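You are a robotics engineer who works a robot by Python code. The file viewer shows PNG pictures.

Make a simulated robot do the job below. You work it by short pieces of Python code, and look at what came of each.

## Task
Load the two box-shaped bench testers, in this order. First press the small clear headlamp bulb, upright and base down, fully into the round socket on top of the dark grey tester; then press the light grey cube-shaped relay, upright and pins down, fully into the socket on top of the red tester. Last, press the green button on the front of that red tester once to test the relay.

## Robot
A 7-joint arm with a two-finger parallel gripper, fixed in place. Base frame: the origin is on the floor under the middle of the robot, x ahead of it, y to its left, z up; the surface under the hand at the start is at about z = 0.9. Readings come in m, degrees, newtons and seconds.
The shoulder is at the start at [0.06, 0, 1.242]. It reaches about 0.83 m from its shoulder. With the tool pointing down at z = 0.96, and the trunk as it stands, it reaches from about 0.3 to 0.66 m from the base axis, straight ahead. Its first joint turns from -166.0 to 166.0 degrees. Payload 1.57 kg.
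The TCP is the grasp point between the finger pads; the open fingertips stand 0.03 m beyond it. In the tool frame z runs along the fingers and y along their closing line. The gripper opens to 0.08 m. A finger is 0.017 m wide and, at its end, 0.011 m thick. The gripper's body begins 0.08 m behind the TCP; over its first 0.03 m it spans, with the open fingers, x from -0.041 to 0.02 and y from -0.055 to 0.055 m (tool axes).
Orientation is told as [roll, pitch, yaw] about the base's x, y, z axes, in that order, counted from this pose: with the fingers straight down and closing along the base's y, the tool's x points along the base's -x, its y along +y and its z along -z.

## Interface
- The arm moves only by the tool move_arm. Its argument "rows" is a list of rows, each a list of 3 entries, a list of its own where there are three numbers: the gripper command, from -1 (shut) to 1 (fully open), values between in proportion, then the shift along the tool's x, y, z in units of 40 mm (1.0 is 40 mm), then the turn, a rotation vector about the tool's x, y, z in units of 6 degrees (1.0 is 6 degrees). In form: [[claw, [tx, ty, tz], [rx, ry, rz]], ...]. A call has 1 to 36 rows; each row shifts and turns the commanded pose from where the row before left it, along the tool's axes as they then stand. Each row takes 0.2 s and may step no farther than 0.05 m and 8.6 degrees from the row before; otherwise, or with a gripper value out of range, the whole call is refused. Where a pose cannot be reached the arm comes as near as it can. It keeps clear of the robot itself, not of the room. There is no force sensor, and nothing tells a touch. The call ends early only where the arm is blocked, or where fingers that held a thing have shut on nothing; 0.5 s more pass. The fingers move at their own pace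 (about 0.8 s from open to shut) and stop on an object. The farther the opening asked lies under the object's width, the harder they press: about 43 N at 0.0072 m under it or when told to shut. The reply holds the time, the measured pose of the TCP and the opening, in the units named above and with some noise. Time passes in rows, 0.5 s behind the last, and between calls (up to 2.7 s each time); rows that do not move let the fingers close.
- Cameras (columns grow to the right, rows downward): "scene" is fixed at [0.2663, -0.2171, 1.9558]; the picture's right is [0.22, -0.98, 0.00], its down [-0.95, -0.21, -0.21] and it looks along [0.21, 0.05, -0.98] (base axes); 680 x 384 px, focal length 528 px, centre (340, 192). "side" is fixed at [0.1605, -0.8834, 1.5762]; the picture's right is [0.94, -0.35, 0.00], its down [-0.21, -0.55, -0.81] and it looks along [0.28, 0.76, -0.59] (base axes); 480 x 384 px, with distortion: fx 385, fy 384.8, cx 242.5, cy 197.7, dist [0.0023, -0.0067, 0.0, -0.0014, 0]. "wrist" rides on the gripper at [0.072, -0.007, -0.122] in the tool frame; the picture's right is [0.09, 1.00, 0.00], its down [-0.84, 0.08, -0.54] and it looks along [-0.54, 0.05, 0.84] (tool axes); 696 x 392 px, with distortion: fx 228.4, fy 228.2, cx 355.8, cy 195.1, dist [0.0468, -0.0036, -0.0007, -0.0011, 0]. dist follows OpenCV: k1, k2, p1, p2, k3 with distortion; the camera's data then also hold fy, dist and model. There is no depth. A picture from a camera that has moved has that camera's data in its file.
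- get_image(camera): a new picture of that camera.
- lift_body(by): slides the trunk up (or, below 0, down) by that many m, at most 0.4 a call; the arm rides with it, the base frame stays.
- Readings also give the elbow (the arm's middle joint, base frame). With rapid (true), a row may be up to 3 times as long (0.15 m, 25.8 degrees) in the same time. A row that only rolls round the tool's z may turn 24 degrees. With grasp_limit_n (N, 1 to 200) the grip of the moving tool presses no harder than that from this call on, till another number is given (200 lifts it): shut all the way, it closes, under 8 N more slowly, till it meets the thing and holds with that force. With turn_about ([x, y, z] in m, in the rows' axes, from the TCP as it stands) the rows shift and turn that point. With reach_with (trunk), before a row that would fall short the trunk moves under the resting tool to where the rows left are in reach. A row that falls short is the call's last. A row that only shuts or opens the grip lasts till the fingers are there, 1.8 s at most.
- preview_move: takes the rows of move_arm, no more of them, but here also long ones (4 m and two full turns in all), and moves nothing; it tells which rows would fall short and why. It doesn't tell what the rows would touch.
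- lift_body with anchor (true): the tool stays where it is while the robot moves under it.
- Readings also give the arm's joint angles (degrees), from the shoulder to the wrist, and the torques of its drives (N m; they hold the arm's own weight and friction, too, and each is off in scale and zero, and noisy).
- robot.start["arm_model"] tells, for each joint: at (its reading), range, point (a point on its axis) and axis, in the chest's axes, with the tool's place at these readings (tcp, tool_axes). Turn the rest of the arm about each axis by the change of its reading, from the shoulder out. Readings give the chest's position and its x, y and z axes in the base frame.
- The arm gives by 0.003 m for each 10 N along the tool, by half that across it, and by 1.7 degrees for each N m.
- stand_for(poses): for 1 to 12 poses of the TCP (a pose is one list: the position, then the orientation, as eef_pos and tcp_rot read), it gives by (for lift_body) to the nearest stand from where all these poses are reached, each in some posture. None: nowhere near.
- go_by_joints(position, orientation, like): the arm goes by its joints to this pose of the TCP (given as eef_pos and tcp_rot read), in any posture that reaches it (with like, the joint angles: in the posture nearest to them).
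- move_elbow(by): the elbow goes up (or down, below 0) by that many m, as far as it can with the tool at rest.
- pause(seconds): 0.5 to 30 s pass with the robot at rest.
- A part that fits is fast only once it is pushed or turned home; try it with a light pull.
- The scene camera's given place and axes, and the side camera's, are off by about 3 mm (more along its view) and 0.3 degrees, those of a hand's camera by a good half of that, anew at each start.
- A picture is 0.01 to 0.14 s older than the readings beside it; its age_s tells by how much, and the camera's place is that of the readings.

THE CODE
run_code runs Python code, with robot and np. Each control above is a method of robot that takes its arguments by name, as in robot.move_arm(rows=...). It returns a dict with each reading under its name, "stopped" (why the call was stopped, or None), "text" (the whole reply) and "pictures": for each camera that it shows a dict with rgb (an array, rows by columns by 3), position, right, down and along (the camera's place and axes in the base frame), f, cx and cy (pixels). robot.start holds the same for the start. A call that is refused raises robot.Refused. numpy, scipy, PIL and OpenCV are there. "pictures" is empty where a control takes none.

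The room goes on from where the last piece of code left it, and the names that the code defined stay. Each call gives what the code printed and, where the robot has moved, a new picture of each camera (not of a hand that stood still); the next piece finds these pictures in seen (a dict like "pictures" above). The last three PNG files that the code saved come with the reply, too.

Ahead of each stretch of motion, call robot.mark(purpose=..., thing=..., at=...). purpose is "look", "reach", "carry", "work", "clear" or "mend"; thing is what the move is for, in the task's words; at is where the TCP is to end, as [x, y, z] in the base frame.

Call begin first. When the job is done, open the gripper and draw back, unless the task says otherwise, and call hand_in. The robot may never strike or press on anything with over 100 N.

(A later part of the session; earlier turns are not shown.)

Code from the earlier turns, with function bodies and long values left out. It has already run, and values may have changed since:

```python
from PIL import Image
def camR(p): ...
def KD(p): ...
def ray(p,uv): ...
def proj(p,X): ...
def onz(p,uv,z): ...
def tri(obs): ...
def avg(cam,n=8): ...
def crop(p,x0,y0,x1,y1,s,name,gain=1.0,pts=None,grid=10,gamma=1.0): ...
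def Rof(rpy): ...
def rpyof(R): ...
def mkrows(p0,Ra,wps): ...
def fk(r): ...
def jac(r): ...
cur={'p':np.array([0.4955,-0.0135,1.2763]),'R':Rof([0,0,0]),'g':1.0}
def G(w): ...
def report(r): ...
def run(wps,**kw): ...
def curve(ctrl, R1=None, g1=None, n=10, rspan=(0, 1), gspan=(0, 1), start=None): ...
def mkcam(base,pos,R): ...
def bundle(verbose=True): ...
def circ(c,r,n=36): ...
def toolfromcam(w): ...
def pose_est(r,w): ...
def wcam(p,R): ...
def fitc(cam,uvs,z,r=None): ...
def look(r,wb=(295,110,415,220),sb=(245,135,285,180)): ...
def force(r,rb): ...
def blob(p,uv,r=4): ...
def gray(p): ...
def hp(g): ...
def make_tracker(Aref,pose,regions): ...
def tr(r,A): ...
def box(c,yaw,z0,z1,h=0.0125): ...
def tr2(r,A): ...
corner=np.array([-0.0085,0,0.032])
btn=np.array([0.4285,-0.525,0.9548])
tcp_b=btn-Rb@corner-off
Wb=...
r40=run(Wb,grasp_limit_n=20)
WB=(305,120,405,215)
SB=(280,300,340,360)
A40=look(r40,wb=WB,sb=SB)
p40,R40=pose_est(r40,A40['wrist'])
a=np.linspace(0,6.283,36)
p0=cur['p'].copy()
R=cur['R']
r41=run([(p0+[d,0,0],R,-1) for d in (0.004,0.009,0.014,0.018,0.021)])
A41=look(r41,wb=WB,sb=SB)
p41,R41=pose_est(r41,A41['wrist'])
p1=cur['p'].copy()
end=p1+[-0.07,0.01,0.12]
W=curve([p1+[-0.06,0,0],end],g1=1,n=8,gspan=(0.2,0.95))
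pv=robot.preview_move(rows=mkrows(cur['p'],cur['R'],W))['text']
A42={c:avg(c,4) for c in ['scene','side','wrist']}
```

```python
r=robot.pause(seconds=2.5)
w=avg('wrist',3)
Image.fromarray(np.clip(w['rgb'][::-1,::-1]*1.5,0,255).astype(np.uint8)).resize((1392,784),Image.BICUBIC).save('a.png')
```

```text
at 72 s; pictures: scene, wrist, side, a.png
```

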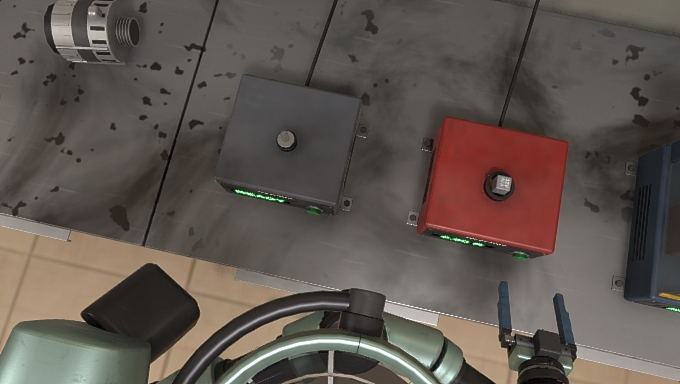

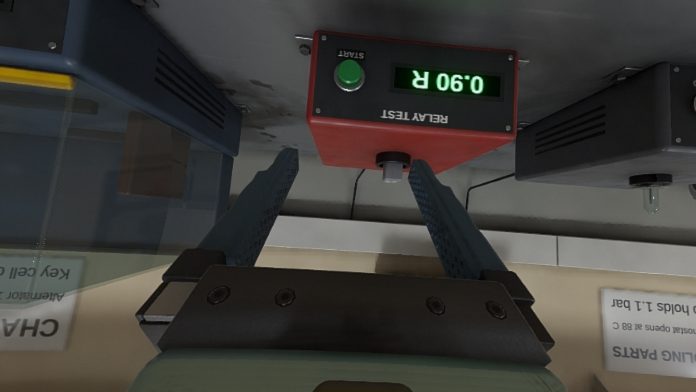

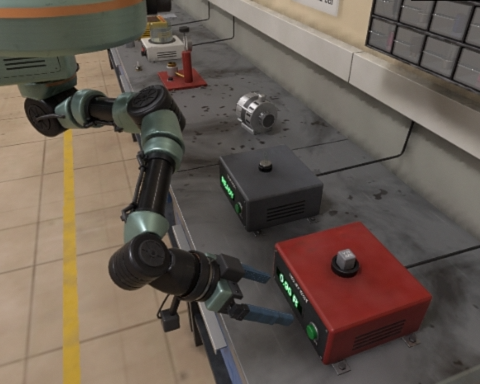

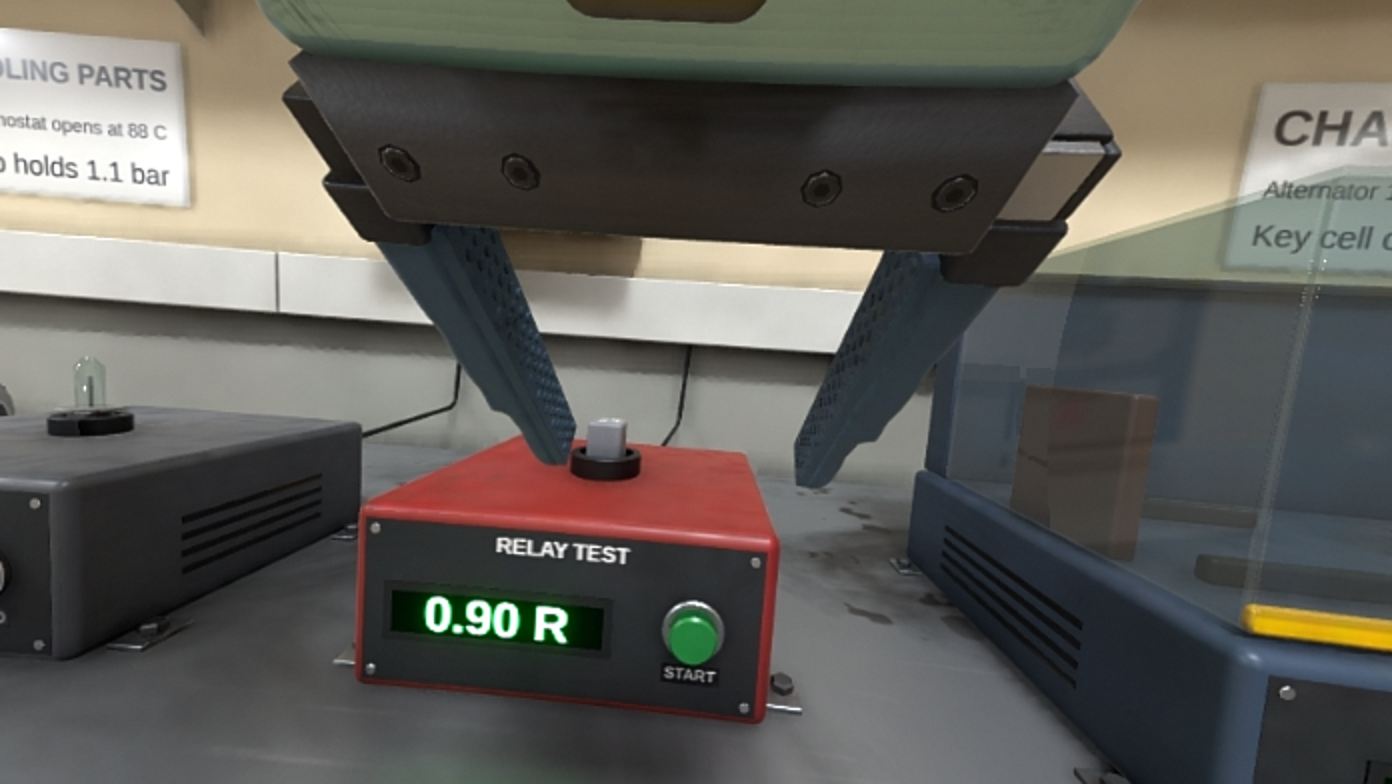

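Request:
hand_in()

```text
Handed in.
```

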